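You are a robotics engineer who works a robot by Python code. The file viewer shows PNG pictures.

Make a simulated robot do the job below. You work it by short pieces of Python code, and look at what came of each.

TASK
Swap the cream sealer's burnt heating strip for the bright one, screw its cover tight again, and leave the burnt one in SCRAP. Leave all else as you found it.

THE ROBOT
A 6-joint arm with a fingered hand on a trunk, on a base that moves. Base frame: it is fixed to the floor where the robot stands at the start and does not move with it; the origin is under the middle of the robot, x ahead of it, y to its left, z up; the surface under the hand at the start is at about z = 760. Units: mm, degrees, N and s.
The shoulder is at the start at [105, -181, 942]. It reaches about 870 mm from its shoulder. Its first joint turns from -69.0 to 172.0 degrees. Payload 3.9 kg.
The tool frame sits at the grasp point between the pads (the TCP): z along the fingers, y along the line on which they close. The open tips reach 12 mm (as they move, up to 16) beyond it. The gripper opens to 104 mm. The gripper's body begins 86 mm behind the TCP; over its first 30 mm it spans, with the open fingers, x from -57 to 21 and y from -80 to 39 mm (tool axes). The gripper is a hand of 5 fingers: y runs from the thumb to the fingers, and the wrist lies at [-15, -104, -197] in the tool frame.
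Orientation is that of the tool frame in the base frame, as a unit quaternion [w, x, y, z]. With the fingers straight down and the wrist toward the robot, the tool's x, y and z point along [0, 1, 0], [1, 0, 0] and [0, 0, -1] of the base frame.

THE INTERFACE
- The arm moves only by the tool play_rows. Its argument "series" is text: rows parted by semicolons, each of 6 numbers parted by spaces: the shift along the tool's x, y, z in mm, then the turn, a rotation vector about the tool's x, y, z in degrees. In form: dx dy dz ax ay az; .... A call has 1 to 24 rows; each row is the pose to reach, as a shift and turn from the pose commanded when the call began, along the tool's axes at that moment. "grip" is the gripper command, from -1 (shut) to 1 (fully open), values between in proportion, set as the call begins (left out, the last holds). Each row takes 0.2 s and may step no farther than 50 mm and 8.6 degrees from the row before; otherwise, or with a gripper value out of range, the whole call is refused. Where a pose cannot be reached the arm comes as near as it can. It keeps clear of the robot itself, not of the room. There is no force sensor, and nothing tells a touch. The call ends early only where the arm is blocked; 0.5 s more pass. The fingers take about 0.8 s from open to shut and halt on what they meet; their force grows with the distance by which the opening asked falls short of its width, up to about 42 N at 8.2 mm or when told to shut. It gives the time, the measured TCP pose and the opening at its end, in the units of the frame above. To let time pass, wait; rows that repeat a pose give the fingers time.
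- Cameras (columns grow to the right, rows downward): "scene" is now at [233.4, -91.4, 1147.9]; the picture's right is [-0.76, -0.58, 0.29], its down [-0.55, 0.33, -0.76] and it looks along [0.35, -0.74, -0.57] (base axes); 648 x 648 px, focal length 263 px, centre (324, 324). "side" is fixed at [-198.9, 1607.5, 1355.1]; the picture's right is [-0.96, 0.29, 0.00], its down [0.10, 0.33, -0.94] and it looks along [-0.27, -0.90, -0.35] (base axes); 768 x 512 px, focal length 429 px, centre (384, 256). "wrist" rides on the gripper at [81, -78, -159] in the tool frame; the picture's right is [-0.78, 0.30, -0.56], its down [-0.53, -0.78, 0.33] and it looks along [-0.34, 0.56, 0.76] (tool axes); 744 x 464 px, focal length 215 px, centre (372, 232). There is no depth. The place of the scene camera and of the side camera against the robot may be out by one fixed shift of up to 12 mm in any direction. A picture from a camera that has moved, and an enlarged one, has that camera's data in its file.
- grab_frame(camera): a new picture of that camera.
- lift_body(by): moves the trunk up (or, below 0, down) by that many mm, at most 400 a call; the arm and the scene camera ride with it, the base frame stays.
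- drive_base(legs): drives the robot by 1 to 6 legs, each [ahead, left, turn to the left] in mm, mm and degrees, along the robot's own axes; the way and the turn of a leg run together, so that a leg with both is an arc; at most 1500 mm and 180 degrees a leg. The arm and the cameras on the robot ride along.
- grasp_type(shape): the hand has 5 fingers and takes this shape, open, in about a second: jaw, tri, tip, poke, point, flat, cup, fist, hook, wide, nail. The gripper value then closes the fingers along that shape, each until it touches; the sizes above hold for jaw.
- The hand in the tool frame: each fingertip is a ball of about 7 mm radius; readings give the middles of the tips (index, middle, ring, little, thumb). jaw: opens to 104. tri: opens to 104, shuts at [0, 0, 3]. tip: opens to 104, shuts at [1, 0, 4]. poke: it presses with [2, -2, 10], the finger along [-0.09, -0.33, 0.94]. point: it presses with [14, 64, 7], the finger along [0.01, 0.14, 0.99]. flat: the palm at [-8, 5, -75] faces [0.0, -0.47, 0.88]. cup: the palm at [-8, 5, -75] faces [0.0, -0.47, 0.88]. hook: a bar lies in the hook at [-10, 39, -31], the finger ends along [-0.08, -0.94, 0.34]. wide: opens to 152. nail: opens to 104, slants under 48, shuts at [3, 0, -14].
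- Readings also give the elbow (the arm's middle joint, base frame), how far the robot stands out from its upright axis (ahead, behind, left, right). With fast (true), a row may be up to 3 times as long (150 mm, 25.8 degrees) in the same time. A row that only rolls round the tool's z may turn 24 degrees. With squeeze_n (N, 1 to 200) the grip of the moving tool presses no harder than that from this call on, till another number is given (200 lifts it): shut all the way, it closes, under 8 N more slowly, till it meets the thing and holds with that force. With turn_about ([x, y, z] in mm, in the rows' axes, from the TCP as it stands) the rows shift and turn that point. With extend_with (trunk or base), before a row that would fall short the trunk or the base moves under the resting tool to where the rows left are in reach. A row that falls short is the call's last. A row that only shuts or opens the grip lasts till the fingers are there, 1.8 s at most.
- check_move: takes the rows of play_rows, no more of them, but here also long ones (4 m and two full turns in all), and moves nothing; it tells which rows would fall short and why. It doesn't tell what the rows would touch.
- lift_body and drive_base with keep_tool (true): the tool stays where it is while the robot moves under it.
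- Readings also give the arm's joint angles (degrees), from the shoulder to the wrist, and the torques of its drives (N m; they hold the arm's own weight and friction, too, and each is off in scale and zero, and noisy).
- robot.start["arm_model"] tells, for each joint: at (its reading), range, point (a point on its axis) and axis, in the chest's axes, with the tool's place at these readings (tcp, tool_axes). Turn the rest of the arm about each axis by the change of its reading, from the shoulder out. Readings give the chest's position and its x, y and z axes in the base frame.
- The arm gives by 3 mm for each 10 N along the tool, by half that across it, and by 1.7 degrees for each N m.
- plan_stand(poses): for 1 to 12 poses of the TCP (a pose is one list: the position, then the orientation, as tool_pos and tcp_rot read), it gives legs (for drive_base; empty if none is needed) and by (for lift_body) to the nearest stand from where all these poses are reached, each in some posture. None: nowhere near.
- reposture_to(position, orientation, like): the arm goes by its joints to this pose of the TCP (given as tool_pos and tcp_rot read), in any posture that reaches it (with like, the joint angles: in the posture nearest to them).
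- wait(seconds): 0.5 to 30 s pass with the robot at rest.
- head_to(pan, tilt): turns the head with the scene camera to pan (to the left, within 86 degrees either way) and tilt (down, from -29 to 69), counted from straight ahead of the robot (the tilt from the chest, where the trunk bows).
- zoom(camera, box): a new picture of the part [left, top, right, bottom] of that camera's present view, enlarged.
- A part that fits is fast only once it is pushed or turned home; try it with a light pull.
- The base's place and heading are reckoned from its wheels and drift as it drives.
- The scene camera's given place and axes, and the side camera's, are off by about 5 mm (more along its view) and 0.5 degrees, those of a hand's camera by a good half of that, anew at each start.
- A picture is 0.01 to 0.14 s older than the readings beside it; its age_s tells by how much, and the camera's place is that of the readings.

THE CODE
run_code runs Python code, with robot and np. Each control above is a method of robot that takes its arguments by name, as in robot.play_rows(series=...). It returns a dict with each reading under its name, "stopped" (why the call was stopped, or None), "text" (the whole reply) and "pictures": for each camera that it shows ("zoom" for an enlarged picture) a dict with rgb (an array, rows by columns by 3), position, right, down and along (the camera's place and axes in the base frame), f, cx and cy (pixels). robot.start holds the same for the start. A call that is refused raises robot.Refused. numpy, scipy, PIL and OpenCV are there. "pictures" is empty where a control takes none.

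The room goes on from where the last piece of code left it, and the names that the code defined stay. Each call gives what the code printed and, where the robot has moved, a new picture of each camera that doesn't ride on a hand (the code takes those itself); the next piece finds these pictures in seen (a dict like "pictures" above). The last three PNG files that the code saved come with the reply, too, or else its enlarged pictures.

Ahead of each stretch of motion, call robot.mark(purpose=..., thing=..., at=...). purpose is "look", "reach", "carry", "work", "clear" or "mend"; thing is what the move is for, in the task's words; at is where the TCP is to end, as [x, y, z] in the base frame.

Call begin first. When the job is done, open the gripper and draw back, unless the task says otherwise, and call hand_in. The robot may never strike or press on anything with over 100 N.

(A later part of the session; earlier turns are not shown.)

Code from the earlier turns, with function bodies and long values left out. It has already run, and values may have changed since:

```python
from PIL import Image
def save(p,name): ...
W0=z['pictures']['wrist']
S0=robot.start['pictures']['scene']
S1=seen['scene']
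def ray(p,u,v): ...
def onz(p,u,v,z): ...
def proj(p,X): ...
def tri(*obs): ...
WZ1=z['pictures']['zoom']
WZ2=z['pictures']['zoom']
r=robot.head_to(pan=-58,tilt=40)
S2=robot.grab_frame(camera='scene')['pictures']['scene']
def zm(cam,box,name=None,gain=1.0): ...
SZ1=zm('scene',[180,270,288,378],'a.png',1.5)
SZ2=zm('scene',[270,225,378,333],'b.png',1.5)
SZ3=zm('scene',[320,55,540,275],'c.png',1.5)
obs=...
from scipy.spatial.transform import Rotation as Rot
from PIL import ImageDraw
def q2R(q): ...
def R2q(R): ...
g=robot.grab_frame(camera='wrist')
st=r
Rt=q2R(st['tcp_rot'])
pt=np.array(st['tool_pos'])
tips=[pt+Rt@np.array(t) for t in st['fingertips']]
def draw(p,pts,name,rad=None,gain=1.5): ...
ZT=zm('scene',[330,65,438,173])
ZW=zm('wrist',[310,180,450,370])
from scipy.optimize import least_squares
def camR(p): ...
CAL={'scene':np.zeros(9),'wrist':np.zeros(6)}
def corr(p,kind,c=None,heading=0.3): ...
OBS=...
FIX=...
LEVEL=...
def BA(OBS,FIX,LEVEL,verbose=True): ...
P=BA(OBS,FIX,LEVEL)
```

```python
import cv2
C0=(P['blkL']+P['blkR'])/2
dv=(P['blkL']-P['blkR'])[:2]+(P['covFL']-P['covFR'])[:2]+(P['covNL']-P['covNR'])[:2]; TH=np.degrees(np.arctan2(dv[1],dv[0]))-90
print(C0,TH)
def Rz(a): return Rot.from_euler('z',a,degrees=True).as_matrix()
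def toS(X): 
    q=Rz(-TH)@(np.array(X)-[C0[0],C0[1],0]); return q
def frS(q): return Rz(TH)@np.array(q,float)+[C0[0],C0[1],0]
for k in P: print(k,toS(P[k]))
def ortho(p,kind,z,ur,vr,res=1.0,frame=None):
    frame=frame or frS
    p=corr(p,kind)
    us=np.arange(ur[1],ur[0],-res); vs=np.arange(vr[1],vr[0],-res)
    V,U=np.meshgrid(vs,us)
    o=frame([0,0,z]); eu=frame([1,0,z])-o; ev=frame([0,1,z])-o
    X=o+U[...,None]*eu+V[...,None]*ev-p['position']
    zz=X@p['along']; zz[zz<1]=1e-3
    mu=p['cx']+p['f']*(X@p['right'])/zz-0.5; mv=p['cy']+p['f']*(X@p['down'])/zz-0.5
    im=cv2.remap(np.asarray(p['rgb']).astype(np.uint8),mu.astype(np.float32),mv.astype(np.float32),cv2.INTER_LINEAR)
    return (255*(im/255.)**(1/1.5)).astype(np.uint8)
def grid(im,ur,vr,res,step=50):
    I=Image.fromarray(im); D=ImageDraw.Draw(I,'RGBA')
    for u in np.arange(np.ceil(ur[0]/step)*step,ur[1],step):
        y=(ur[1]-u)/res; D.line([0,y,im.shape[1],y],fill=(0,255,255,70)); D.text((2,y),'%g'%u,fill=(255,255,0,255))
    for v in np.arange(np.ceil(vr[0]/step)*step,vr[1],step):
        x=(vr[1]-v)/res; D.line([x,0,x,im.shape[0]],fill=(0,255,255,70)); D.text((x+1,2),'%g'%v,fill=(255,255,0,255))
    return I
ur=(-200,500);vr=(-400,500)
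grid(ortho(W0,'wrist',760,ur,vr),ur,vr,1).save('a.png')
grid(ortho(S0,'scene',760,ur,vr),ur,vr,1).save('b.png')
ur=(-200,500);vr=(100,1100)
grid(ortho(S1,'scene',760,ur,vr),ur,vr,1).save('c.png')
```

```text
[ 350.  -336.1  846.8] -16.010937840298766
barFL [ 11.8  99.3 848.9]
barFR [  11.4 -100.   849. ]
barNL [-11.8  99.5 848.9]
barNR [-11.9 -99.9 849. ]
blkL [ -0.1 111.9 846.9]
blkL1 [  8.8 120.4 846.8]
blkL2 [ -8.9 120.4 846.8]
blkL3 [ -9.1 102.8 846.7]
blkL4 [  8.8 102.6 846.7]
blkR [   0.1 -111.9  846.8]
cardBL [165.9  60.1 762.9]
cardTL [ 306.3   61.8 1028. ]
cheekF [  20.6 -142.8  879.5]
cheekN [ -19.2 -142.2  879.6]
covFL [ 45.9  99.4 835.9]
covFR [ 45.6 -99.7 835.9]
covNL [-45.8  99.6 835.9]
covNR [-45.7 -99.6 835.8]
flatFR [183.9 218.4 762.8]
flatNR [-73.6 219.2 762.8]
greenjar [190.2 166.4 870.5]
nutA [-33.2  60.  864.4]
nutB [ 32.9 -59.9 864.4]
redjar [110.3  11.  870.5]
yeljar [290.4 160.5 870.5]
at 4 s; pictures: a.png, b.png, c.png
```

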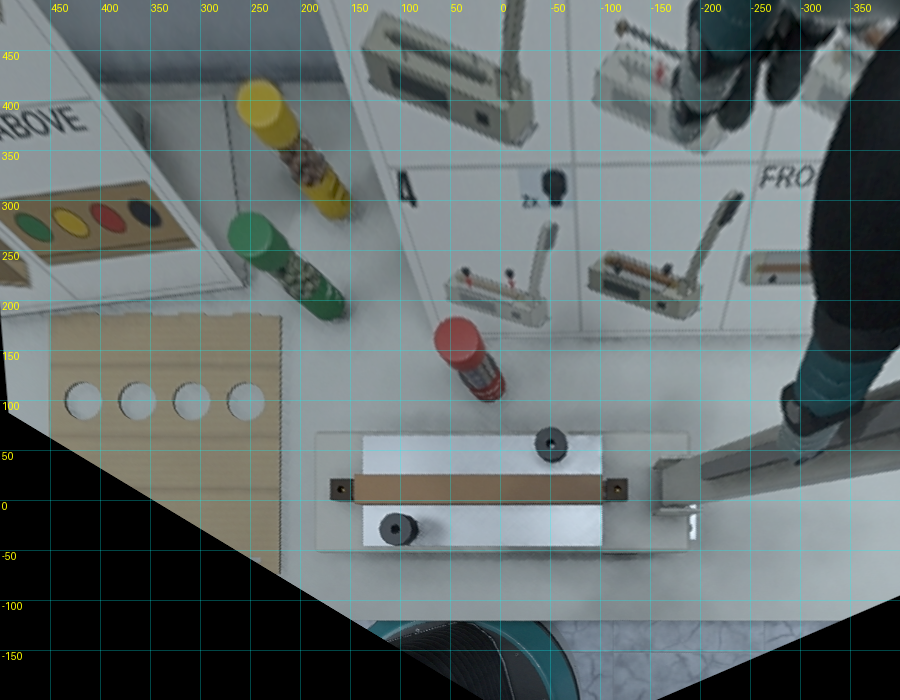

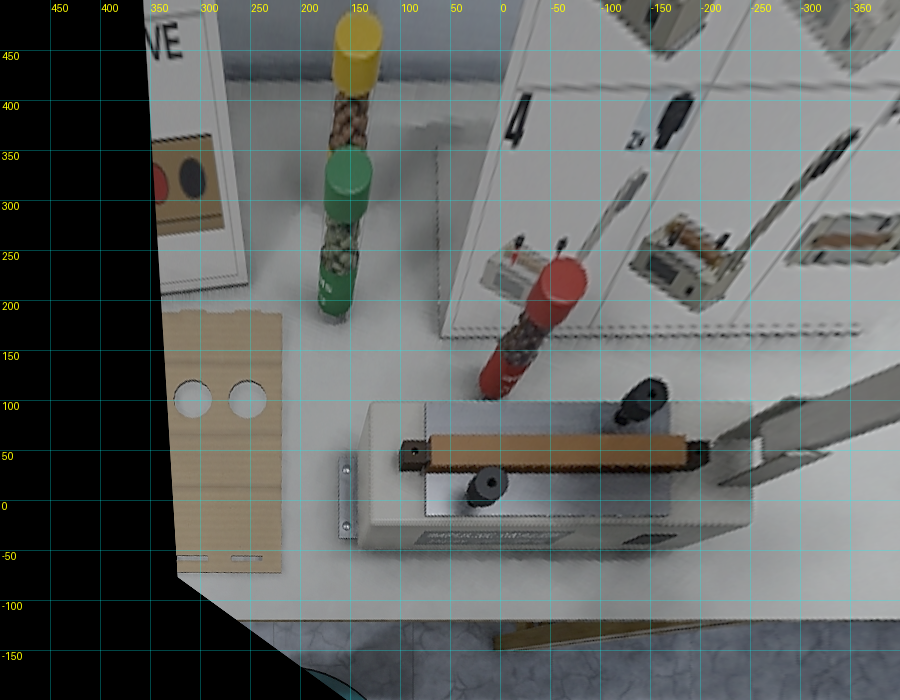

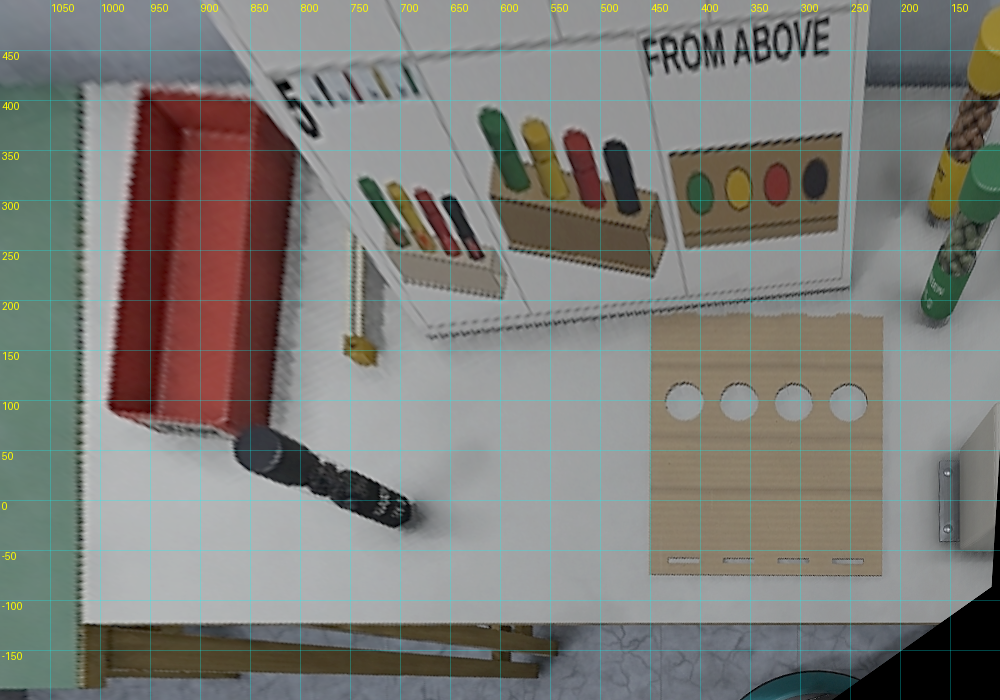

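```python
AM=robot.start['arm_model']
Q0=np.array(AM['at']); JP=np.array(AM['point']); JA=np.array(AM['axis']); JR=np.array(AM['range'])
ACT=[0,1,3,4,5,6]
for i in ACT: JA[i]/=np.linalg.norm(JA[i])
TCP0=np.array(AM['tcp']); TR0=np.array(AM['tool_axes']).T; U_,_,V_=np.linalg.svd(TR0); TR0=U_@V_
def rodr(a,t):
    K=np.array([[0,-a[2],a[1]],[a[2],0,-a[0]],[-a[1],a[0],0]]); return np.eye(3)+np.sin(t)*K+(1-np.cos(t))*K@K
def fk(q,chest):
    R=chest[1].copy(); t=chest[0].copy(); pts=[];axs=[]
    for i in range(7):
        pts.append(R@JP[i]+t); axs.append(R@JA[i])
        if i in ACT:
            Ri=rodr(JA[i],np.radians(q[i]-Q0[i])); t=t+R@(JP[i]-Ri@JP[i]); R=R@Ri
    return R@TCP0+t,R@TR0,np.array(pts),np.array(axs)
def ik(p,R,chest,q,it=60):
    q=np.array(q,float)
    for _ in range(it):
        pp,RR,pts,axs=fk(q,chest)
        e=np.concatenate([p-pp,200*Rot.from_matrix(R@RR.T).as_rotvec()])
        if np.linalg.norm(e)<0.2: return q,True
        J=np.array([np.concatenate([np.cross(axs[i],pp-pts[i]),200*axs[i]]) for i in ACT]).T
        dq=np.degrees(np.linalg.solve(J.T@J+25*np.eye(6),J.T@e)); m=np.abs(dq).max()
        if m>20: dq*=20/m
        q[ACT]+=dq; q=np.clip(q,JR[:,0],JR[:,1])
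    return q,False
def chest_of(st):
    R=np.array(st['chest axes']).T; U,_,V=np.linalg.svd(R); return np.array(st['chest position'],float),U@V
def chest_model(x,y,h,bow,lift):
    Ry=Rot.from_euler('y',bow,degrees=True).as_matrix(); R=Rz(h)@Ry
    return np.array([x,y-5,780.4+lift])+R@[0,0,188.4],R
print(fk(st['joint angles'],chest_of(st))[:2])
def toolR(phi):
    # fingers down; phi = direction (S frame, from +u, ccw) in which the thumb/wrist side points
    y=-np.array([np.cos(np.radians(phi+TH)),np.sin(np.radians(phi+TH)),0]); z=np.array([0,0,-1.]); return np.column_stack([np.cross(y,z),y,z])
def rollrange(p,chest,seed=Q0,step=10):
    q,ok=ik(p,toolR(196),chest,seed,150)
    if not ok: return None
    out={196:q}
    for s in (1,-1):
        qq=q.copy(); ph=196
        while abs(ph-196)<200:
            ph+=s*step; q2,ok=ik(p,toolR(ph),chest,qq,30)
            if not ok or np.abs(q2-qq).max()>45: break
            qq=q2; out[ph]=q2
    return out
for bow,lift in [(21.5,0),(0,0),(0,120),(0,240),(0,350),(21.5,200),(21.5,380)]:
    ch=chest_model(0,1.7,0.3,bow,lift)
    for n in ('nutA','nutB'):
        o=rollrange(P[n],ch); print(bow,lift,n,None if o is None else (min(o),max(o),o[min(o)],o[196],o[max(o)]))
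for a,b in [((SZ3,422,128),(W0,457,385)),((SZ3,437,140),(W0,457,407)),((SZ3,147,522),(W0,297,323))]:
    X,e=tri((corr(a[0],'scene'),*a[1:]),(corr(b[0],'wrist'),*b[1:])); print(toS(X),e)
```

```text
(array([ 352.9, -492.6, 1062.1]), array([[-0.,  1., -0.],
       [ 1.,  0., -0.],
       [-0., -0., -1.]]))
21.5 0 nutA None
21.5 0 nutB None
0 0 nutA None
0 0 nutB None
0 120 nutA None
0 120 nutB None
0 240 nutA None
0 240 nutB None
0 350 nutA (86, 306, array([  -1.1,  -12.3,    0. ,  102.3,  -49.7, -109.3,   97.5]), array([-27. ,  15.5,   0. , 129.6,   7.5, -65.1,  11.1]), array([  -0.1,   31.7,    0. ,  109. ,   72.1, -108.4,  -87.6]))
0 350 nutB (86, 306, array([   3.4,   12.4,    0. ,   97. ,  -24. , -111.3,  101.4]), array([-33.4,  55.5,   0. , 115.9,  25.6, -40.2,  34.1]), array([  10.3,   42.7,    0. ,   84.2,   78. , -109. , -105.7]))
21.5 200 nutA None
21.5 200 nutB None
21.5 380 nutA (76, 316, array([  11.9,  -13.1,    0. ,  110.4,  -49.2, -113.6,  104.7]), array([-20.5,  19.1,   0. , 135.4,   4.3, -55.9,  16.7]), array([  10.2,   37.5,    0. ,  118.7,   75.7, -106.7,  -92.6]))
21.5 380 nutB None
[   3.9 -222.4 1114.9] [0.7, 0.7]
[  -4.4 -227.  1113.9] [0.7, 0.7]
[   3.  -162.2  928.5] [1.1, 1.1]
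at 4 s; pictures: none, as the robot has not moved
```

```python
import time
rng=np.random.default_rng(0)
def allik(p,R,chest,n=14):
    sols=[]
    seeds=[Q0,[-27,15,0,130,7,-65,11],[-33,55,0,116,25,-40,34],[20,80,0,100,80,-70,0],[40,40,0,90,0,-90,0]]+[JR[:,0]+(JR[:,1]-JR[:,0])*rng.random(7) for _ in range(n)]
    for s in seeds:
        q,ok=ik(p,R,chest,s,80)
        if ok and not any(np.abs(q-x).max()<3 for x in sols): sols.append(q)
    return sols
def segdist(a,b,c,d):
    t=np.linspace(0,1,12)[:,None]; A=a+(b-a)*t; cd=d-c
    s=np.clip((A-c)@cd/max(cd@cd,1e-9),0,1)[:,None]; return np.linalg.norm(A-(c+s*cd),axis=1).min()
def armcaps(q,chest):
    p,R,pts,axs=fk(q,chest)
    w=p+R@[-15,-104,-197]
    # centre of joint 6 on the forearm's axis
    a,b=pts[4],axs[4]; c,d=pts[5],axs[5]
    ts=np.linalg.lstsq(np.column_stack([b,-d]),c-a,rcond=None)[0]; j6=a+b*ts[0]
    return {'upper':(pts[1],pts[3],55),'fore':(pts[3],j6,52),'j6':(j6,pts[5],50),'j7':(pts[5],pts[6],48),'hand':(pts[6],p+R@[-15,-10,-90],45),'cam':(p+R@[81,-78,-159],p+R@[60,-90,-175],28)}
def obstacles():
    return {'lever':(frS([0,-158,870]),frS([0,-255,1150]),22),'leverh':(frS([0,-250,1080]),frS([0,-272,1150]),22),
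      'card1':(frS([166,60,763]),frS([306,62,1028]),3),'card2':(frS([306,62,1028]),frS([306,-355,1028]),3),'card3':(frS([250,62,922]),frS([250,-355,922]),3),
      'tc1':(frS([163,672,763]),frS([303,688,1028]),3),'tc2':(frS([303,688,1028]),frS([352,270,1028]),3),'tc3':(frS([247,681,922]),frS([296,264,922]),3)}
def clear(q,chest):
    A=armcaps(q,chest); O=obstacles()
    return min((segdist(a,b,c,d)-r-r2,k,k2) for k,(a,b,r) in A.items() for k2,(c,d,r2) in O.items())
print({k:(toS(a),toS(b)) for k,(a,b,r) in armcaps(np.array(st['joint angles']),chest_of(st)).items()}, clear(np.array(st['joint angles']),chest_of(st)))
t=time.time()
for bow,lift in [(21.5,0),(0,0),(0,120),(0,240),(0,350)]:
    ch=chest_model(0,1.7,0.3,bow,lift)
    for n in ('nutA','nutB'):
        for s in allik(P[n],toolR(196),ch,6):
            o=rollrange(P[n],ch,s); print(bow,lift,n,s,(min(o),max(o)),[ (k,round(clear(o[k],ch)[0])) for k in sorted(o)[::3]])
print(time.time()-t)
```

```text
{'upper': (array([-278.7,   80.8,  942.2]), array([-224.6, -241.9, 1000.3])), 'fore': (array([-224.6, -241.9, 1000.3]), array([ -80.4, -139.7, 1248.4])), 'j6': (array([ -80.4, -139.7, 1248.4]), array([ -50.1, -192.2, 1259.5])), 'j7': (array([ -50.1, -192.2, 1259.5]), array([ -18.3, -183.2, 1215.5])), 'hand': (array([ -18.3, -183.2, 1215.5]), array([  40.6, -166.5, 1152.1])), 'cam': (array([ -51.3,  -92.9, 1220.9]), array([ -57. , -116.3, 1237. ]))} (np.float64(20.69797685883441), 'hand', 'lever')
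0 240 nutA [-53.1  90.8   0.  143.6   0.  -53.5  91.2] (196, 206) [(196, 152)]
0 240 nutA [ -24.2   85.7    0.   136.1 -143.6   54.4 -117.7] (166, 206) [(166, 156), (196, 123)]
0 350 nutA [-27.   15.5   0.  129.6   7.5 -65.1  11.1] (86, 306) [(86, 182), (116, 174), (146, 166), (176, 158), (206, 153), (236, 124), (266, 99), (296, 116)]
0 350 nutA [ -26.7   53.3    0.   122.4 -153.1   52.1 -146.7] (186, 206) [(186, 155)]
0 350 nutB [-33.4  55.5   0.  115.9  25.6 -40.2  34.1] (86, 306) [(86, 65), (116, 57), (146, 48), (176, 42), (206, 32), (236, -5), (266, -3), (296, -6)]
0 350 nutB [ -31.7   74.4    0.   100.5 -127.1   26.1 -156.3] (146, 196) [(146, 48), (176, 42)]
8.074243545532227
at 4 s; pictures: none, as the robot has not moved
```

```python
def standchest(u,v,h,bow,lift):
    b=frS([u,v,0]); return chest_model(b[0],b[1],h+TH,bow,lift)
def margin(q): return min(min(q[i]-JR[i,0],JR[i,1]-q[i]) for i in ACT)
def bestrange(p,ch,c0=160):
    best=None
    for seed in ([-27,15,0,120,0,-65,20],[-10,40,0,100,20,-60,40]):
        q,ok=ik(p,toolR(c0),ch,seed,80)
        if not ok or margin(q)<4 or clear(q,ch)[0]<25: continue
        lim=[]
        for s in (-1,1):
            qq=q;ph=c0
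            while abs(ph-c0)<180:
                q2,ok=ik(p,toolR(ph+s*10),ch,qq,20)
                if not ok or np.abs(q2-qq).max()>30 or margin(q2)<4 or clear(q2,ch)[0]<25: break
                qq=q2;ph+=s*10
            lim.append(ph)
        return lim
    return None
t=time.time(); RES=[]
for u in (-430,-490):
  for v in (226,320,420,520):
    for h in (16,-10,-35,-60):
        ch=standchest(u,v,h,0,350)
        a=bestrange(P['nutA'],ch); b=bestrange(P['nutB'],ch)
        print(u,v,h,a,b)
print(time.time()-t)
```

```text
-430 226 16 [90, 300] [90, 210]
-430 226 -10 None [50, 210]
-430 226 -35 None None
-430 226 -60 None None
-430 320 16 [90, 230] [80, 170]
-430 320 -10 [150, 260] [40, 210]
-430 320 -35 None None
-430 320 -60 None None
-430 420 16 None None
-430 420 -10 [60, 270] [40, 210]
-430 420 -35 None [80, 210]
-430 420 -60 None None
-430 520 16 None None
-430 520 -10 [50, 270] [60, 210]
-430 520 -35 [40, 240] [110, 170]
-430 520 -60 None None
-490 226 16 [90, 300] [80, 210]
-490 226 -10 None [50, 210]
-490 226 -35 None None
-490 226 -60 None None
-490 320 16 [90, 300] [70, 210]
-490 320 -10 [140, 270] [50, 210]
-490 320 -35 None None
-490 320 -60 None None
-490 420 16 [90, 170] [30, 210]
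-490 420 -10 [50, 270] [70, 210]
-490 420 -35 None [120, 180]
-490 420 -60 None None
-490 520 16 None [60, 200]
-490 520 -10 [30, 260] [90, 180]
-490 520 -35 [100, 220] None
-490 520 -60 None None
8.377554178237915
at 4 s; pictures: none, as the robot has not moved
```

```python
def circ(c,r,z=None,n=48):
    c=np.array(c,float)
    if z is not None: c=np.array([c[0],c[1],z])
    return [c+r*np.array([np.cos(t),np.sin(t),0]) for t in np.linspace(0,2*np.pi,n+1)]
def over(p,kind,lines,name,crop=None,scale=1,gain=1.6,pts=()):
    pc=corr(p,kind) if kind else p
    im=np.asarray(p['rgb']).astype(float); im=(255*(im/255)**(1/gain)).astype(np.uint8)
    I=Image.fromarray(im); ox=oy=0
    if crop: I=I.crop(crop); ox,oy=crop[:2]
    if scale!=1: I=I.resize((int(I.width*scale),int(I.height*scale)),Image.BICUBIC)
    D=ImageDraw.Draw(I)
    f=lambda X: tuple((proj(pc,X)-[ox,oy])*scale)
    for L in lines: D.line([f(X) for X in L],fill=(255,255,0))
    for X in pts:
        u,v=f(X); D.line([u-5,v,u+5,v],fill=(255,0,0)); D.line([u,v-5,u,v+5],fill=(255,0,0))
    if name: I.save(name)
    return I
a=P['nutA']
over(SZ1,'scene',[circ(a,13),circ(a,13,848.4),circ(a,7,836),circ(a,3.5),circ(P['blkL'],3)],'a.png',crop=(100,200,580,440),scale=2)
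a=P['nutB']
over(SZ2,'scene',[circ(a,13),circ(a,13,848.4),circ(a,7,836),circ(a,3.5),circ(P['blkR'],3)],'b.png',crop=(100,170,460,400),scale=2.5)
```

```text
at 4 s; pictures: a.png, b.png
```

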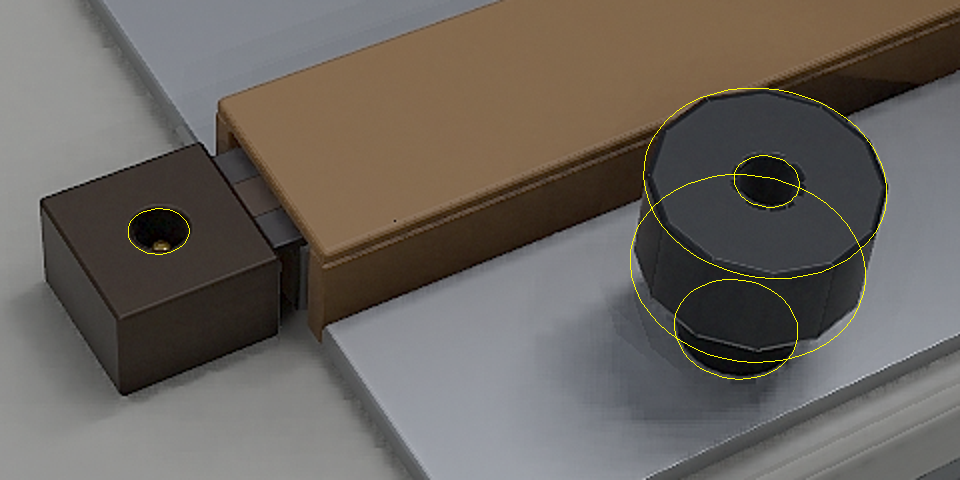

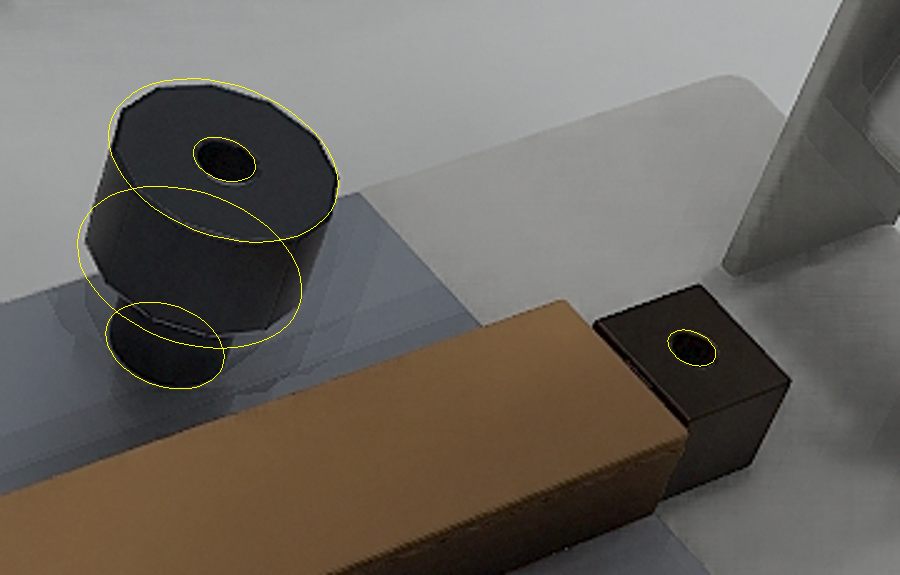

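```python
q=np.array(st['joint angles']); p0,R0=fk(q,chest_of(st))[:2]
for bow,lift in [(21.5,0),(10,0),(0,0),(0,50),(0,100),(0,150),(0,200),(0,250),(0,300),(0,350)]:
    ch=chest_model(0,1.7,0.3,bow,lift); q,ok=ik(p0,R0,ch,q); print(bow,lift,ok,q,clear(q,ch),toS(fk(q,ch)[2][3]))
for s in np.linspace(0,1,6):
    ch=standchest(-429-20*s,226+180*s,16-24*s,0,350); q,ok=ik(p0,R0,ch,q); print(s,ok,q,clear(q,ch),toS(fk(q,ch)[2][3]))
poses=[[list(map(float,P[n])),R2q(toolR(ph))] for n,phs in (('nutA',(60,120,180,240)),('nutB',(40,100,160,205))) for ph in phs]
try:
    print(robot.plan_stand(poses=[a+b for a,b in poses])['text'])
except Exception as e: print(e)
```

```text
21.5 0 False [  86.5   92.9    0.   107.   101.5 -115.    19.1] (np.float64(22.562918126086387), 'hand', 'lever') [-187.7 -235.3  978.5]
10 0 False [  68.9   92.     0.   107.1   98.6 -110.5   18.4] (np.float64(20.853971292640594), 'hand', 'lever') [-213.3 -243.   993.5]
0 0 False [  68.4   74.2    0.   105.2   83.9 -115.    17.9] (np.float64(33.74889163868964), 'hand', 'lever') [-162.2 -215.5  966. ]
0 50 False [  58.3   78.5    0.   113.    87.5 -115.    23.9] (np.float64(67.39458839843815), 'hand', 'lever') [-182.9 -227.7 1012.3]
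0 100 False [  53.3   75.5    0.   118.8   85.9 -115.    28.1] (np.float64(81.1819793847585), 'fore', 'lever') [-171.9 -220.5 1046. ]
0 150 False [  43.8   73.6    0.   115.    83.1 -115.    24.5] (np.float64(70.70665874033511), 'fore', 'lever') [-170.8 -217.3 1074.9]
0 200 False [ 23.9  91.1   0.  125.5  89.8 -88.1  31.6] (np.float64(120.60109212185864), 'fore', 'lever') [-226.1 -247.  1189.1]
0 250 False [ 13.2  86.    0.  121.   77.2 -82.9  30.3] (np.float64(104.95874584875344), 'fore', 'lever') [-217.  -243.7 1205.9]
0 300 False [  2.6  84.9   0.  119.9  72.2 -75.7  29.9] (np.float64(110.97671475054622), 'fore', 'lever') [-220.1 -244.1 1243.3]
0 350 False [ -6.5  75.7   0.  133.9  76.4 -65.8  23. ] (np.float64(143.95233093533062), 'fore', 'lever') [-232.8 -238.8 1236.8]
0.0 False [ -6.4  75.8   0.  134.5  76.5 -65.8  22.5] (np.float64(144.52558060652814), 'fore', 'lever') [-234.4 -242.1 1237.3]
0.2 False [ -1.4  73.5   0.  123.6  74.5 -65.8  15.7] (np.float64(140.5129431172996), 'j6', 'lever') [-271.8 -215.8 1226.5]
0.4 False [  3.1  72.    0.  111.3  74.4 -65.8   6.2] (np.float64(83.23736211848797), 'j7', 'lever') [-308.4 -188.2 1221. ]
0.6000000000000001 False [-13.   92.8   0.  102.8  91.4 -40.   -2.3] (np.float64(22.444650357314558), 'hand', 'lever') [-355.6 -176.6 1330.4]
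0.8 False [-43.8 130.9   0.   79.2 164.  -26.6 -62.5] (np.float64(7.979812876484431), 'hand', 'lever') [-259.1  -72.9 1457. ]
1.0 False [-56.4 142.2   0.   57.9 164.  -41.7 -71.9] (np.float64(-11.03164225097867), 'hand', 'lever') [-231.9  -13.  1441. ]
legs: None
by: None
at 4 s; pictures: scene, side
```

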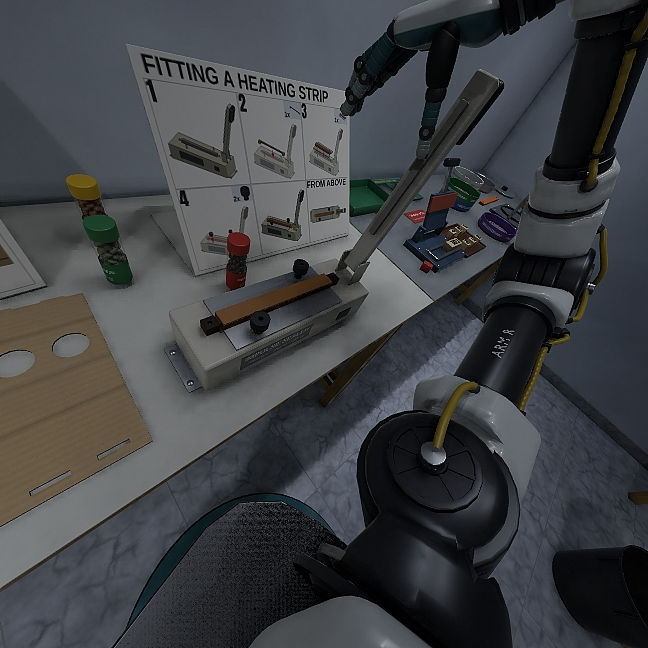

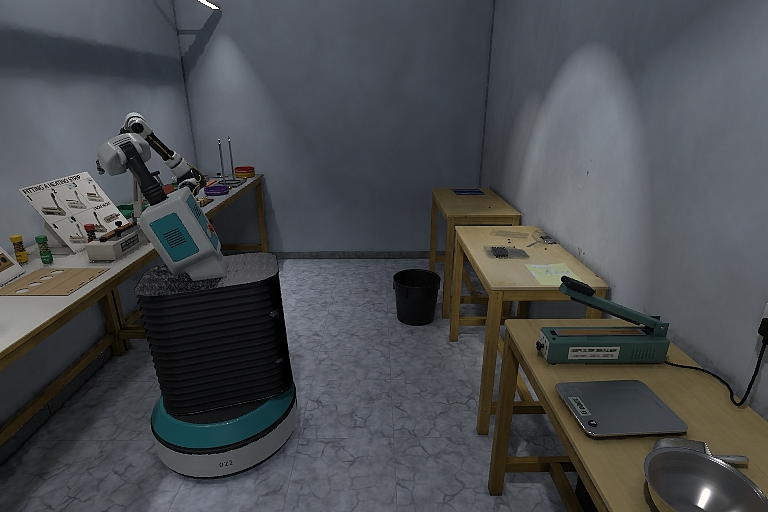

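```python
def ik(p,R,chest,q,it=60):
    q=np.array(q,float); lam=25.
    def err(q):
        pp,RR,pts,axs=fk(q,chest); return np.concatenate([p-pp,200*Rot.from_matrix(R@RR.T).as_rotvec()]),pp,pts,axs
    e,pp,pts,axs=err(q)
    for _ in range(it):
        if np.linalg.norm(e)<0.2: return q,True
        J=np.array([np.concatenate([np.cross(axs[i],pp-pts[i]),200*axs[i]]) for i in ACT]).T
        dq=np.degrees(np.linalg.solve(J.T@J+lam*np.eye(6),J.T@e)); m=np.abs(dq).max()
        if m>20: dq*=20/m
        q2=q.copy(); q2[ACT]+=dq; q2=np.clip(q2,JR[:,0],JR[:,1]); r2=err(q2)
        if np.linalg.norm(r2[0])<np.linalg.norm(e): q=q2; e,pp,pts,axs=r2; lam=max(lam/3,5)
        else:
            lam*=6
            if lam>1e7: break
    return q,bool(np.linalg.norm(e)<0.2)
ch0=chest_of(st)
for tgt in ([0,-100,1080],[-20,-20,1100],[-33,60,1100],[-33,60,1050],[-33,60,1150]):
    print(tgt,[ (s.round(0).tolist()) for s in allik(frS(tgt),toolR(196),ch0,10)])
CUR={'p':np.array(st['tool_pos']),'R':q2R(st['tcp_rot'])}
def rows_for(poses,p0=None,R0=None):
    p0=CUR['p'] if p0 is None else p0; R0=CUR['R'] if R0 is None else R0
    return '; '.join(' '.join('%.2f'%x for x in np.concatenate([R0.T@(p-p0),np.degrees(Rot.from_matrix(R0.T@R).as_rotvec())])) for p,R in poses)
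print(robot.check_move(series=rows_for([(frS([20,-100,1070]),toolR(196)),(frS([0,-50,1080]),toolR(196)),(frS([-20,0,1090]),toolR(196)),(frS([-33,60,1100]),toolR(196))]))['text'])
```

```text
[0, -100, 1080] [[77.0, 117.0, 0.0, 114.0, 121.0, -96.0, 22.0]]
[-20, -20, 1100] [[65.0, 145.0, 0.0, 118.0, 144.0, -74.0, 16.0], [64.0, 127.0, 0.0, 100.0, -53.0, 89.0, -172.0]]
[-33, 60, 1100] [[58.0, 142.0, 0.0, 108.0, -40.0, 76.0, -168.0]]
[-33, 60, 1050] []
[-33, 60, 1150] []
would fall short: row 3, 4 (row 3: joint 2 at its end (1 is at the shoulder); short by 7.0 mm and 0.0 degrees; another posture of the arm reaches the last pose; with extend_with the robot looks for a place from which the rows are in reach)
fingertips at the last pose, as now bent (base frame): [[394.0, -262.0, 1099.0], [395.0, -279.0, 1098.0], [395.0, -296.0, 1102.0], [393.0, -311.0, 1121.0], [277.0, -268.0, 1100.0]]
at 4 s; pictures: scene, side
```

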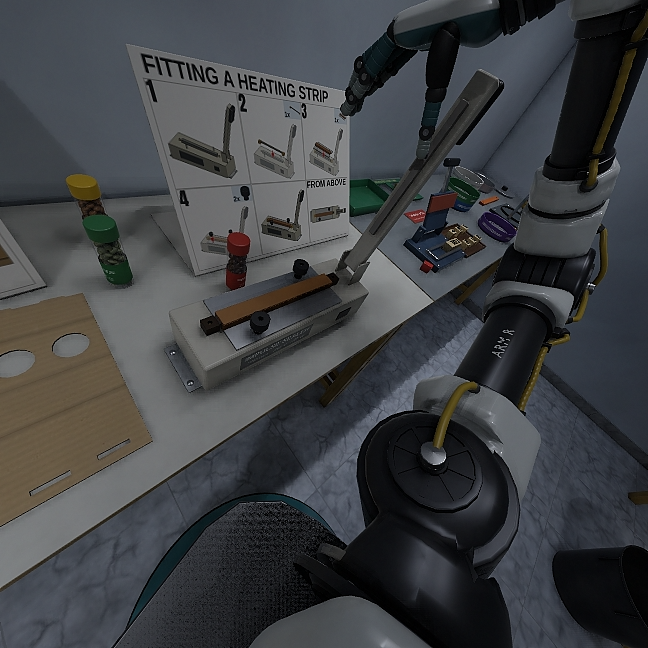

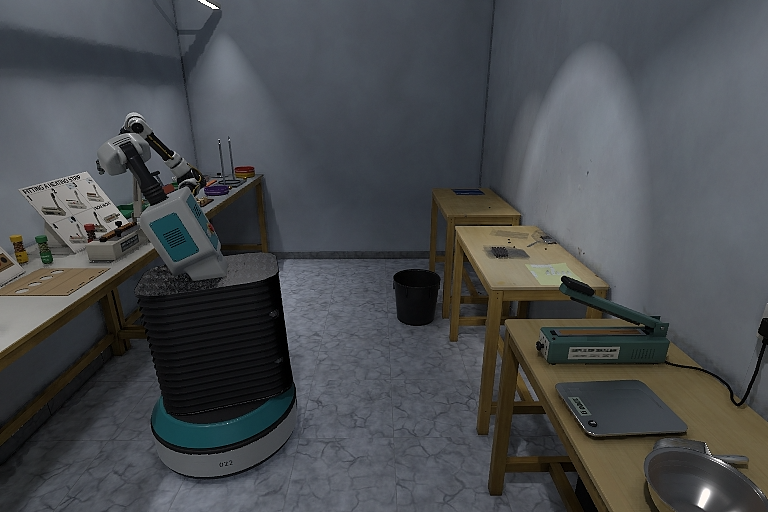

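```python
def reach(p,ph,ch):
    for seed in ([-27,15,0,120,0,-65,20],[-10,0,0,80,20,-60,-40],[-10,0,0,60,60,-90,-80]):
        q,ok=ik(p,toolR(ph),ch,seed,80)
        if ok and q[1]<90: return round(margin(q))
    return None
t=time.time()
for u in (-430,-470,-510):
  for v in (330,380,430,480):
    for h in (16,5,-5):
        ch=standchest(u,v,h,0,350)
        a=bestrange(P['nutA'],ch); b=bestrange(P['nutB'],ch)
        print(u,v,h,a,b,'cover',reach(frS([0,0,842]),180,ch),'down',[reach(frS([10,vv,775]),ph,ch) for vv,ph in ((510,270),(540,245),(560,220),(570,180))],[reach(frS([10,vv,900]),ph,ch) for vv,ph in ((510,270),(540,245),(560,220),(570,180))])
print(time.time()-t)
```

```text
-430 330 16 [90, 200] [80, 160] cover 24 down [None, None, None, None] [None, None, None, None]
-430 330 5 [80, 290] [70, 210] cover 32 down [None, None, None, None] [None, None, None, None]
-430 330 -5 [70, 270] [50, 210] cover 37 down [None, None, None, None] [None, None, None, None]
-430 380 16 [90, 170] None cover None down [4, None, None, None] [None, None, None, None]
-430 380 5 [80, 290] [60, 210] cover 36 down [None, None, None, None] [None, None, None, None]
-430 380 -5 [70, 270] [10, 210] cover 40 down [None, None, None, None] [None, None, None, None]
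-430 430 16 None None cover None down [10, 2, None, None] [5, None, None, None]
-430 430 5 [80, 290] [40, 210] cover 41 down [0, None, None, None] [None, None, None, None]
-430 430 -5 [70, 270] [30, 210] cover 45 down [None, None, None, None] [None, None, None, None]
-430 480 16 None None cover None down [17, 8, None, None] [8, 2, None, None]
-430 480 5 [80, 200] [30, 210] cover 41 down [6, None, None, None] [0, None, None, None]
-430 480 -5 [60, 270] [40, 210] cover 52 down [None, None, None, None] [None, None, None, None]
-470 330 16 [90, 310] [70, 210] cover 35 down [3, None, None, None] [None, None, None, None]
-470 330 5 [80, 290] [60, 210] cover 38 down [None, None, None, None] [None, None, None, None]
-470 330 -5 [60, 270] [30, 210] cover 35 down [None, None, None, None] [None, None, None, None]
-470 380 16 [90, 190] [60, 190] cover 28 down [8, 0, None, None] [3, None, None, None]
-470 380 5 [80, 290] [20, 210] cover 42 down [None, None, None, None] [None, None, None, None]
-470 380 -5 [60, 270] [40, 210] cover 44 down [None, None, None, None] [None, None, None, None]
-470 430 16 [90, 160] [20, 180] cover 20 down [13, 5, None, None] [10, None, None, None]
-470 430 5 [80, 290] [40, 210] cover 47 down [3, None, None, None] [None, None, None, None]
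-470 430 -5 [60, 270] [50, 210] cover 51 down [None, None, None, None] [None, None, None, None]
-470 480 16 None [40, 170] cover 16 down [19, 11, 3, None] [11, 7, None, None]
-470 480 5 [70, 280] [50, 210] cover 54 down [8, 2, None, None] [4, None, None, None]
-470 480 -5 [60, 270] [60, 210] cover 57 down [0, None, None, None] [None, None, None, None]
-510 330 16 [90, 300] [60, 210] cover 40 down [6, 0, None, None] [2, None, None, None]
-510 330 5 [70, 280] [40, 210] cover 45 down [None, None, None, None] [None, None, None, None]
-510 330 -5 [60, 270] [60, 210] cover 33 down [None, None, None, None] [None, None, None, None]
-510 380 16 [90, 300] [30, 210] cover 41 down [10, 4, None, None] [7, None, None, None]
-510 380 5 [70, 280] [50, 210] cover 49 down [2, None, None, None] [None, None, None, None]
-510 380 -5 [60, 280] [60, 210] cover 41 down [None, None, None, None] [None, None, None, None]
-510 430 16 [80, 220] [40, 210] cover 38 down [15, 9, 1, None] [13, 4, None, None]
-510 430 5 [70, 280] [60, 210] cover 55 down [6, None, None, None] [1, None, None, None]
-510 430 -5 [50, 280] [70, 210] cover 47 down [None, None, None, None] [None, None, None, None]
-510 480 16 [70, 160] [60, 210] cover 36 down [21, 14, 6, None] [14, 11, 0, None]
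-510 480 5 [60, 290] [70, 210] cover 62 down [10, 4, None, None] [7, None, None, None]
-510 480 -5 [20, 280] [80, 200] cover 52 down [2, None, None, None] [None, None, None, None]
58.55740451812744
at 4 s; pictures: none, as the robot has not moved
```

```python
b=frS([-515,390,0]); d=Rz(-0.3)@(b-[0.1,1.7,0]); print(b,d)
robot.mark(purpose='reach',thing='near thumb nut of the cover',at=[float(x) for x in P['nutA']+[0,0,-3]])
r=robot.drive_base(legs=[[float(d[0]),float(d[1]),0]]); print(r['text'])
if not r['stopped']:
    r=robot.lift_body(by=380); print(r['text'])
st=r
```

```text
[-37.5 180.8   0. ] [-36.6 179.3   0. ]
clock: 5.9
tool_pos: [318.4, -312.4, 1056.2]
tcp_rot: [-0.001, 0.707, 0.707, -0.001]
opening: 103.8
shape: jaw
fingertips: [[6.6, 57.8, 2.3], [-10.9, 59.0, 4.3], [-27.2, 58.9, 0.4], [-42.8, 57.1, -18.7], [0.9, -59.3, 1.5]]
joint angles: [80.0, 100.2, 0.0, 107.0, 106.2, -107.8, 17.5]
joint torques: [3.43, 8.78, -0.54, -0.57, -0.64, 0.78, 0.1]
elbow: [30.2, -324.5, 996.7]
trunk travel left (down, up): [-78.0, 380.0]
robot x, y, heading: [-38.0, 179.8, 0.0]
stands out: [432.0, 306.0, 284.0, 578.0]
chest position: [30.9, 177.8, 954.8]
chest axes: [[0.9305, 0.0018, -0.3662], [-0.0002, 1.0, 0.0044], [0.3662, -0.004, 0.9305]]
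head pan, tilt: [-58.0, 39.9]
clock: 11.4
tool_pos: [317.1, -313.6, 1437.4]
tcp_rot: [0.0, 0.707, 0.707, -0.002]
opening: 103.7
shape: jaw
fingertips: [[6.6, 57.8, 2.3], [-10.9, 59.0, 4.3], [-27.2, 58.9, 0.4], [-42.8, 57.1, -18.7], [0.9, -59.3, 1.5]]
joint angles: [27.6, 117.5, 0.0, 102.2, 115.0, -75.3, 10.9]
joint torques: [4.99, 13.11, -0.53, -2.83, -0.86, 0.76, -0.01]
elbow: [-72.9, -292.2, 1501.9]
trunk travel left (down, up): [-457.0, 0.0]
robot x, y, heading: [-38.0, 179.7, 0.0]
stands out: [430.0, 306.0, 284.0, 559.0]
chest position: [-68.1, 176.8, 1353.5]
chest axes: [[1.0, 0.0002, 0.0004], [-0.0002, 1.0, 0.0041], [-0.0004, -0.0041, 1.0]]
head pan, tilt: [-58.0, 39.9]
at 11 s; pictures: scene, side
```

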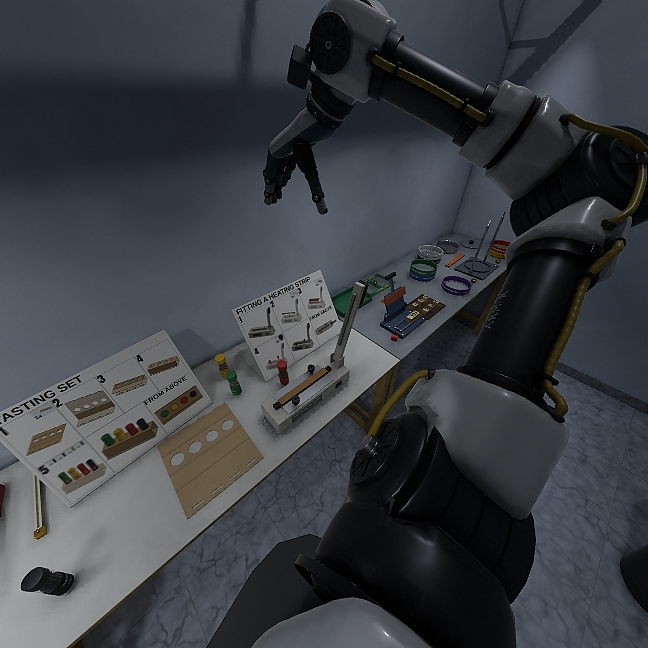

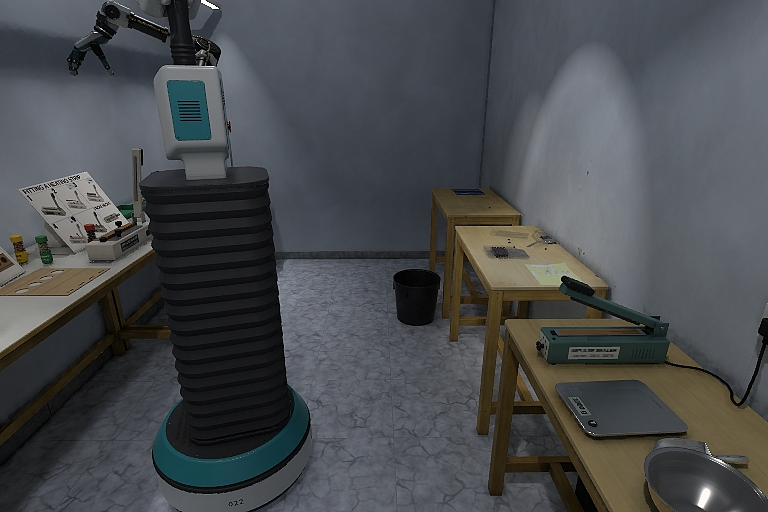

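```python
S3=seen['scene']; S3['heading']=0.0
SZ4=zm('scene',[250,335,358,443]); SZ5=zm('scene',[0,450,108,558],'b.png',1.5)
over(SZ4,'scene',[circ(P['nutA'],13),circ(P['nutB'],13),[P[k] for k in ('covFL','covNL','covNR','covFR','covFL')]],'a.png',pts=[P['blkL'],P['blkR'],P['redjar']])
ch=chest_of(st)
print(bestrange(P['nutA'],ch),bestrange(P['nutB'],ch))
for n in ('nutA','nutB'):
    q=ik(P[n],toolR(160),ch,[-27,15,0,120,0,-65,20],100)[0]
    out={160:q}
    for s in (-1,1):
        qq=q
        for ph in range(160+s*20,160+s*161,s*20):
            qq,ok=ik(P[n],toolR(ph),ch,qq)
            if not ok: break
            out[ph]=qq
    for ph in sorted(out): print(n,ph,out[ph],round(margin(out[ph])),round(clear(out[ph],ch)[0]))
print('down',[reach(frS([10,vv,775]),ph,ch) for vv,ph in ((510,270),(540,245),(560,220),(570,180))],[reach(frS([10,vv,900]),ph,ch) for vv,ph in ((510,270),(540,245),(560,220),(570,180))])
```

```text
[70, 300] [60, 210]
nutA 60 [  19.5   16.3    0.    68.6  -14.5 -112.   124.4] 3 172
nutA 80 [  12.5   16.1    0.    77.9  -19.3 -104.1  107.9] 11 183
nutA 100 [  5.3  17.4   0.   86.4 -19.6 -94.5  92.7] 20 179
nutA 120 [ -1.7  20.7   0.   93.5 -15.5 -83.8  78.6] 31 173
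nutA 140 [ -8.2  26.2   0.   98.8  -7.2 -72.2  65.2] 43 167
nutA 160 [-13.9  33.5   0.  101.7   4.6 -60.1  50.9] 42 162
nutA 180 [-17.7  41.5   0.  102.1  20.7 -48.7  32.4] 42 157
nutA 200 [-18.5  48.8   0.  100.4  43.2 -41.8   5.8] 44 153
nutA 220 [-14.5  53.2   0.   95.6  68.8 -44.8 -27.7] 48 145
nutA 240 [ -5.7  52.4   0.   86.9  83.3 -59.1 -57. ] 56 119
nutA 260 [  5.4  48.    0.   76.5  84.2 -77.7 -79.3] 37 101
nutA 280 [ 16.7  42.5   0.   65.7  76.8 -94.9 -99.1] 20 102
nutA 300 [  26.8   36.8    0.    54.9   63.8 -107.8 -119.8] 7 114
nutB 60 [ 42.3  25.6   0.   24.7 -14.4 -87.1 118.1] 23 71
nutB 80 [ 27.2  27.1   0.   48.7 -12.3 -86.7 102.6] 28 67
nutB 100 [ 17.   29.8   0.   62.4  -8.7 -79.8  88.3] 35 61
nutB 120 [  8.5  33.9   0.   71.4  -2.  -70.   74.2] 45 55
nutB 140 [  1.7  39.    0.   76.6   8.2 -58.6  58.6] 56 50
nutB 160 [ -2.7  44.5   0.   78.3  23.2 -47.6  38. ] 63 45
nutB 180 [ -3.3  49.4   0.   76.5  45.7 -41.4   8.2] 63 42
nutB 200 [  1.9  52.2   0.   69.3  70.7 -45.6 -28.9] 67 37
nutB 220 [ 14.9  50.8   0.   53.7  82.  -60.7 -62.8] 52 17
down [14, 8, 2, None] [11, 4, None, None]
at 11 s; pictures: b.png, a.png
```

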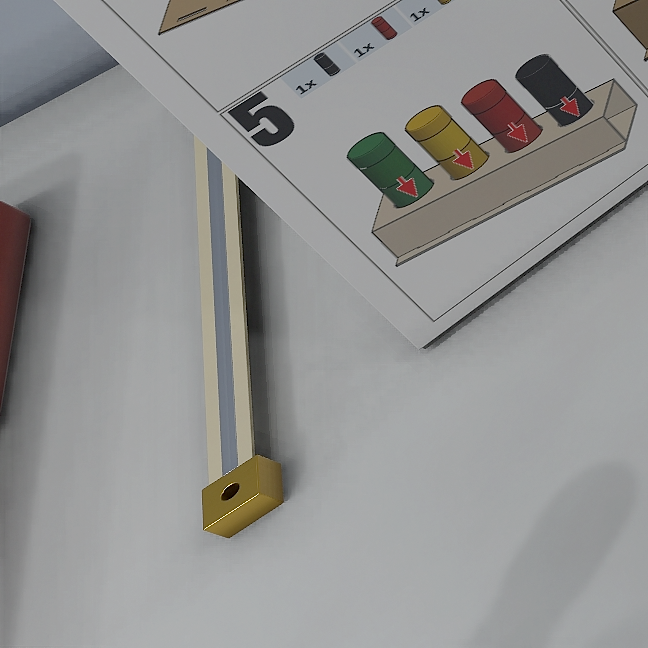

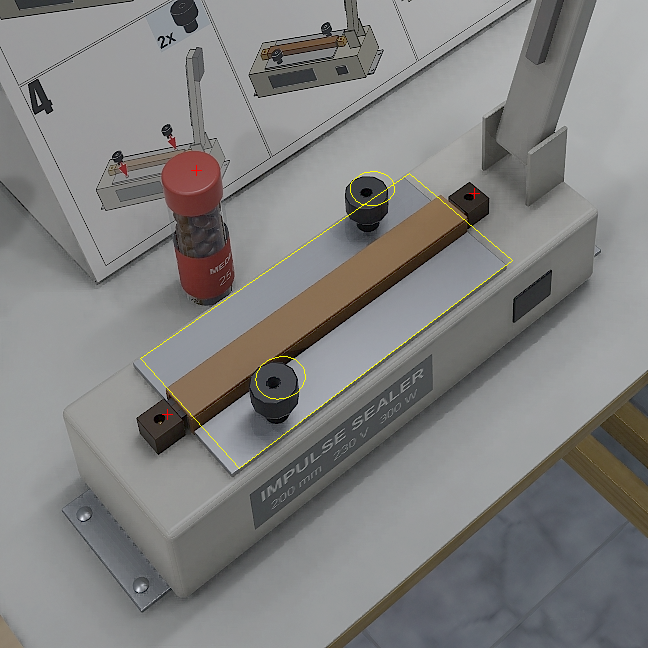

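```python
hov=P['nutA']+[0,0,130]
qh,ok=ik(hov,toolR(90),ch,[10,16,0,82,-19,-100,100]); print(qh,ok)
q0=np.array(st['joint angles'])
for s in np.linspace(0,1,11):
    q=q0+(qh-q0)*s; print(round(s,1),toS(fk(q,ch)[0]),clear(q,ch))
r=robot.grasp_type(shape='tri'); print(r['text']); st=r
```

```text
[  11.8   21.7    0.    99.7  -18.7 -115.    91.5] False
0.0 [ -42.    15.  1439.7] (np.float64(391.97725990872715), 'hand', 'lever')
0.1 [ -15.   -10.3 1392.3] (np.float64(337.1528619779784), 'hand', 'lever')
0.2 [   8.9  -28.7 1342. ] (np.float64(285.5028209360702), 'hand', 'lever')
0.3 [  28.3  -40.2 1289.8] (np.float64(238.91076669944738), 'hand', 'lever')
0.4 [  42.2  -44.6 1236.9] (np.float64(200.01569310361543), 'hand', 'lever')
0.5 [  49.4  -42.2 1184.6] (np.float64(172.41873649005512), 'hand', 'lever')
0.6 [  49.5  -33.4 1134.4] (np.float64(160.12380893936458), 'hand', 'lever')
0.7 [  41.9  -18.4 1087.9] (np.float64(160.55030436715757), 'hand', 'lever')
0.8 [  26.5    2.1 1046.6] (np.float64(169.28853222263064), 'hand', 'lever')
0.9 [   3.7   27.7 1012.2] (np.float64(188.09949984196572), 'hand', 'lever')
1.0 [-26.1  57.7 986. ] (np.float64(218.08622253563948), 'hand', 'lever')
clock: 12.3
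tool_pos: [316.8, -313.6, 1436.6]
tcp_rot: [0.0, 0.707, 0.707, -0.001]
opening: 102.1
shape: tri
fingertips: [[8.7, 57.7, 4.1], [-9.5, 59.3, 4.0], [-25.4, -7.5, -51.7], [-35.6, -9.2, -54.3], [0.9, -59.3, 1.5]]
joint angles: [27.5, 117.7, 0.0, 102.1, 115.2, -75.2, 10.8]
joint torques: [4.39, 13.43, -0.54, -2.49, -0.87, 0.83, 0.08]
elbow: [-72.0, -289.8, 1505.6]
trunk travel left (down, up): [-457.0, 0.0]
robot x, y, heading: [-38.0, 179.7, 0.0]
stands out: [430.0, 306.0, 284.0, 559.0]
chest position: [-68.1, 176.8, 1353.3]
chest axes: [[1.0, 0.0002, 0.0004], [-0.0002, 1.0, 0.0041], [-0.0004, -0.0041, 1.0]]
head pan, tilt: [-58.0, 39.9]
at 12 s; pictures: scene, side
```

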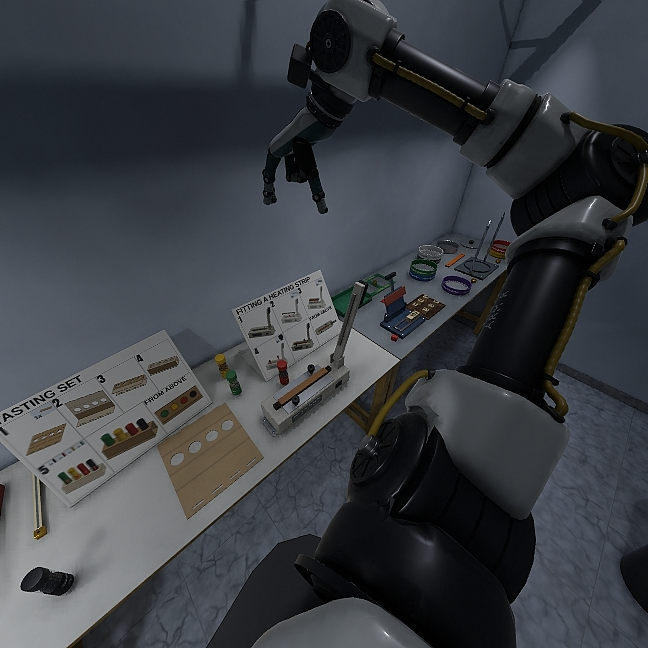

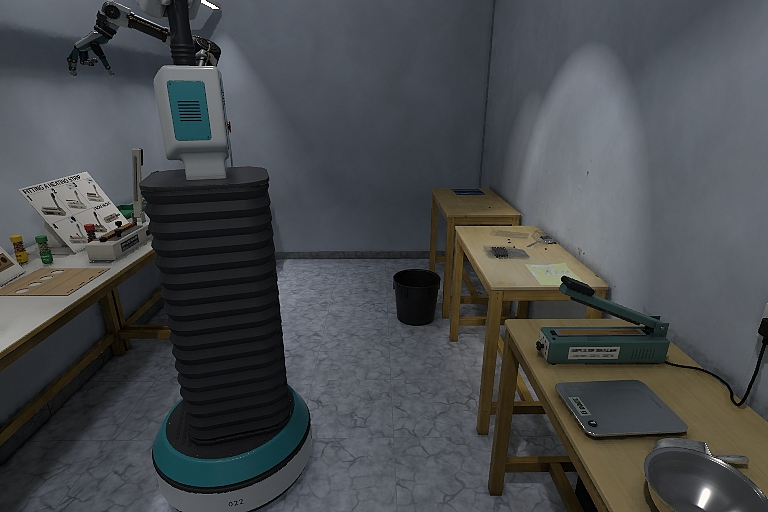

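```python
hov=P['nutA']+[0,0,110]
qh,ok=ik(hov,toolR(125),ch,[10,16,0,82,-19,-100,100]); print(qh,ok)
r=robot.reposture_to(position=[float(x) for x in hov],orientation=R2q(toolR(125)),like=[float(x) for x in qh]); print(r['text']); st=r
CUR={'p':hov.copy(),'R':toolR(125)}
W1=robot.grab_frame(camera='wrist')['pictures']['wrist']
over(W1,'wrist',[circ(P['nutA'],13),circ(P['nutB'],13),[P[k] for k in ('covFL','covNL','covNR','covFR','covFL')]],'a.png',pts=[P['blkL'],P['blkR'],P['redjar']],scale=1.5)
```

```text
[ -1.1  30.3   0.  111.8  -5.2 -99.6  73.2] True
clock: 17.0
tool_pos: [334.1, -270.0, 974.8]
tcp_rot: [0.0, 0.986, 0.166, 0.001]
opening: 102.1
shape: tri
fingertips: [[8.7, 57.7, 4.1], [-9.5, 59.3, 4.0], [-25.1, -6.8, -55.2], [-35.4, -7.9, -60.7], [0.0, -59.8, 1.9]]
joint angles: [-1.7, 30.9, 0.0, 112.9, -4.9, -100.1, 73.6]
joint torques: [7.16, 8.0, -0.59, 5.98, -1.33, 0.22, 0.03]
elbow: [-6.2, -167.1, 1068.8]
trunk travel left (down, up): [-457.0, 0.0]
robot x, y, heading: [-38.0, 179.7, 0.0]
stands out: [410.0, 306.0, 284.0, 530.0]
chest position: [-68.0, 177.4, 1352.3]
chest axes: [[1.0, 0.0002, -0.0001], [-0.0002, 1.0, 0.0032], [0.0001, -0.0032, 1.0]]
head pan, tilt: [-58.0, 39.9]
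at 17 s; pictures: scene, side, a.png
```

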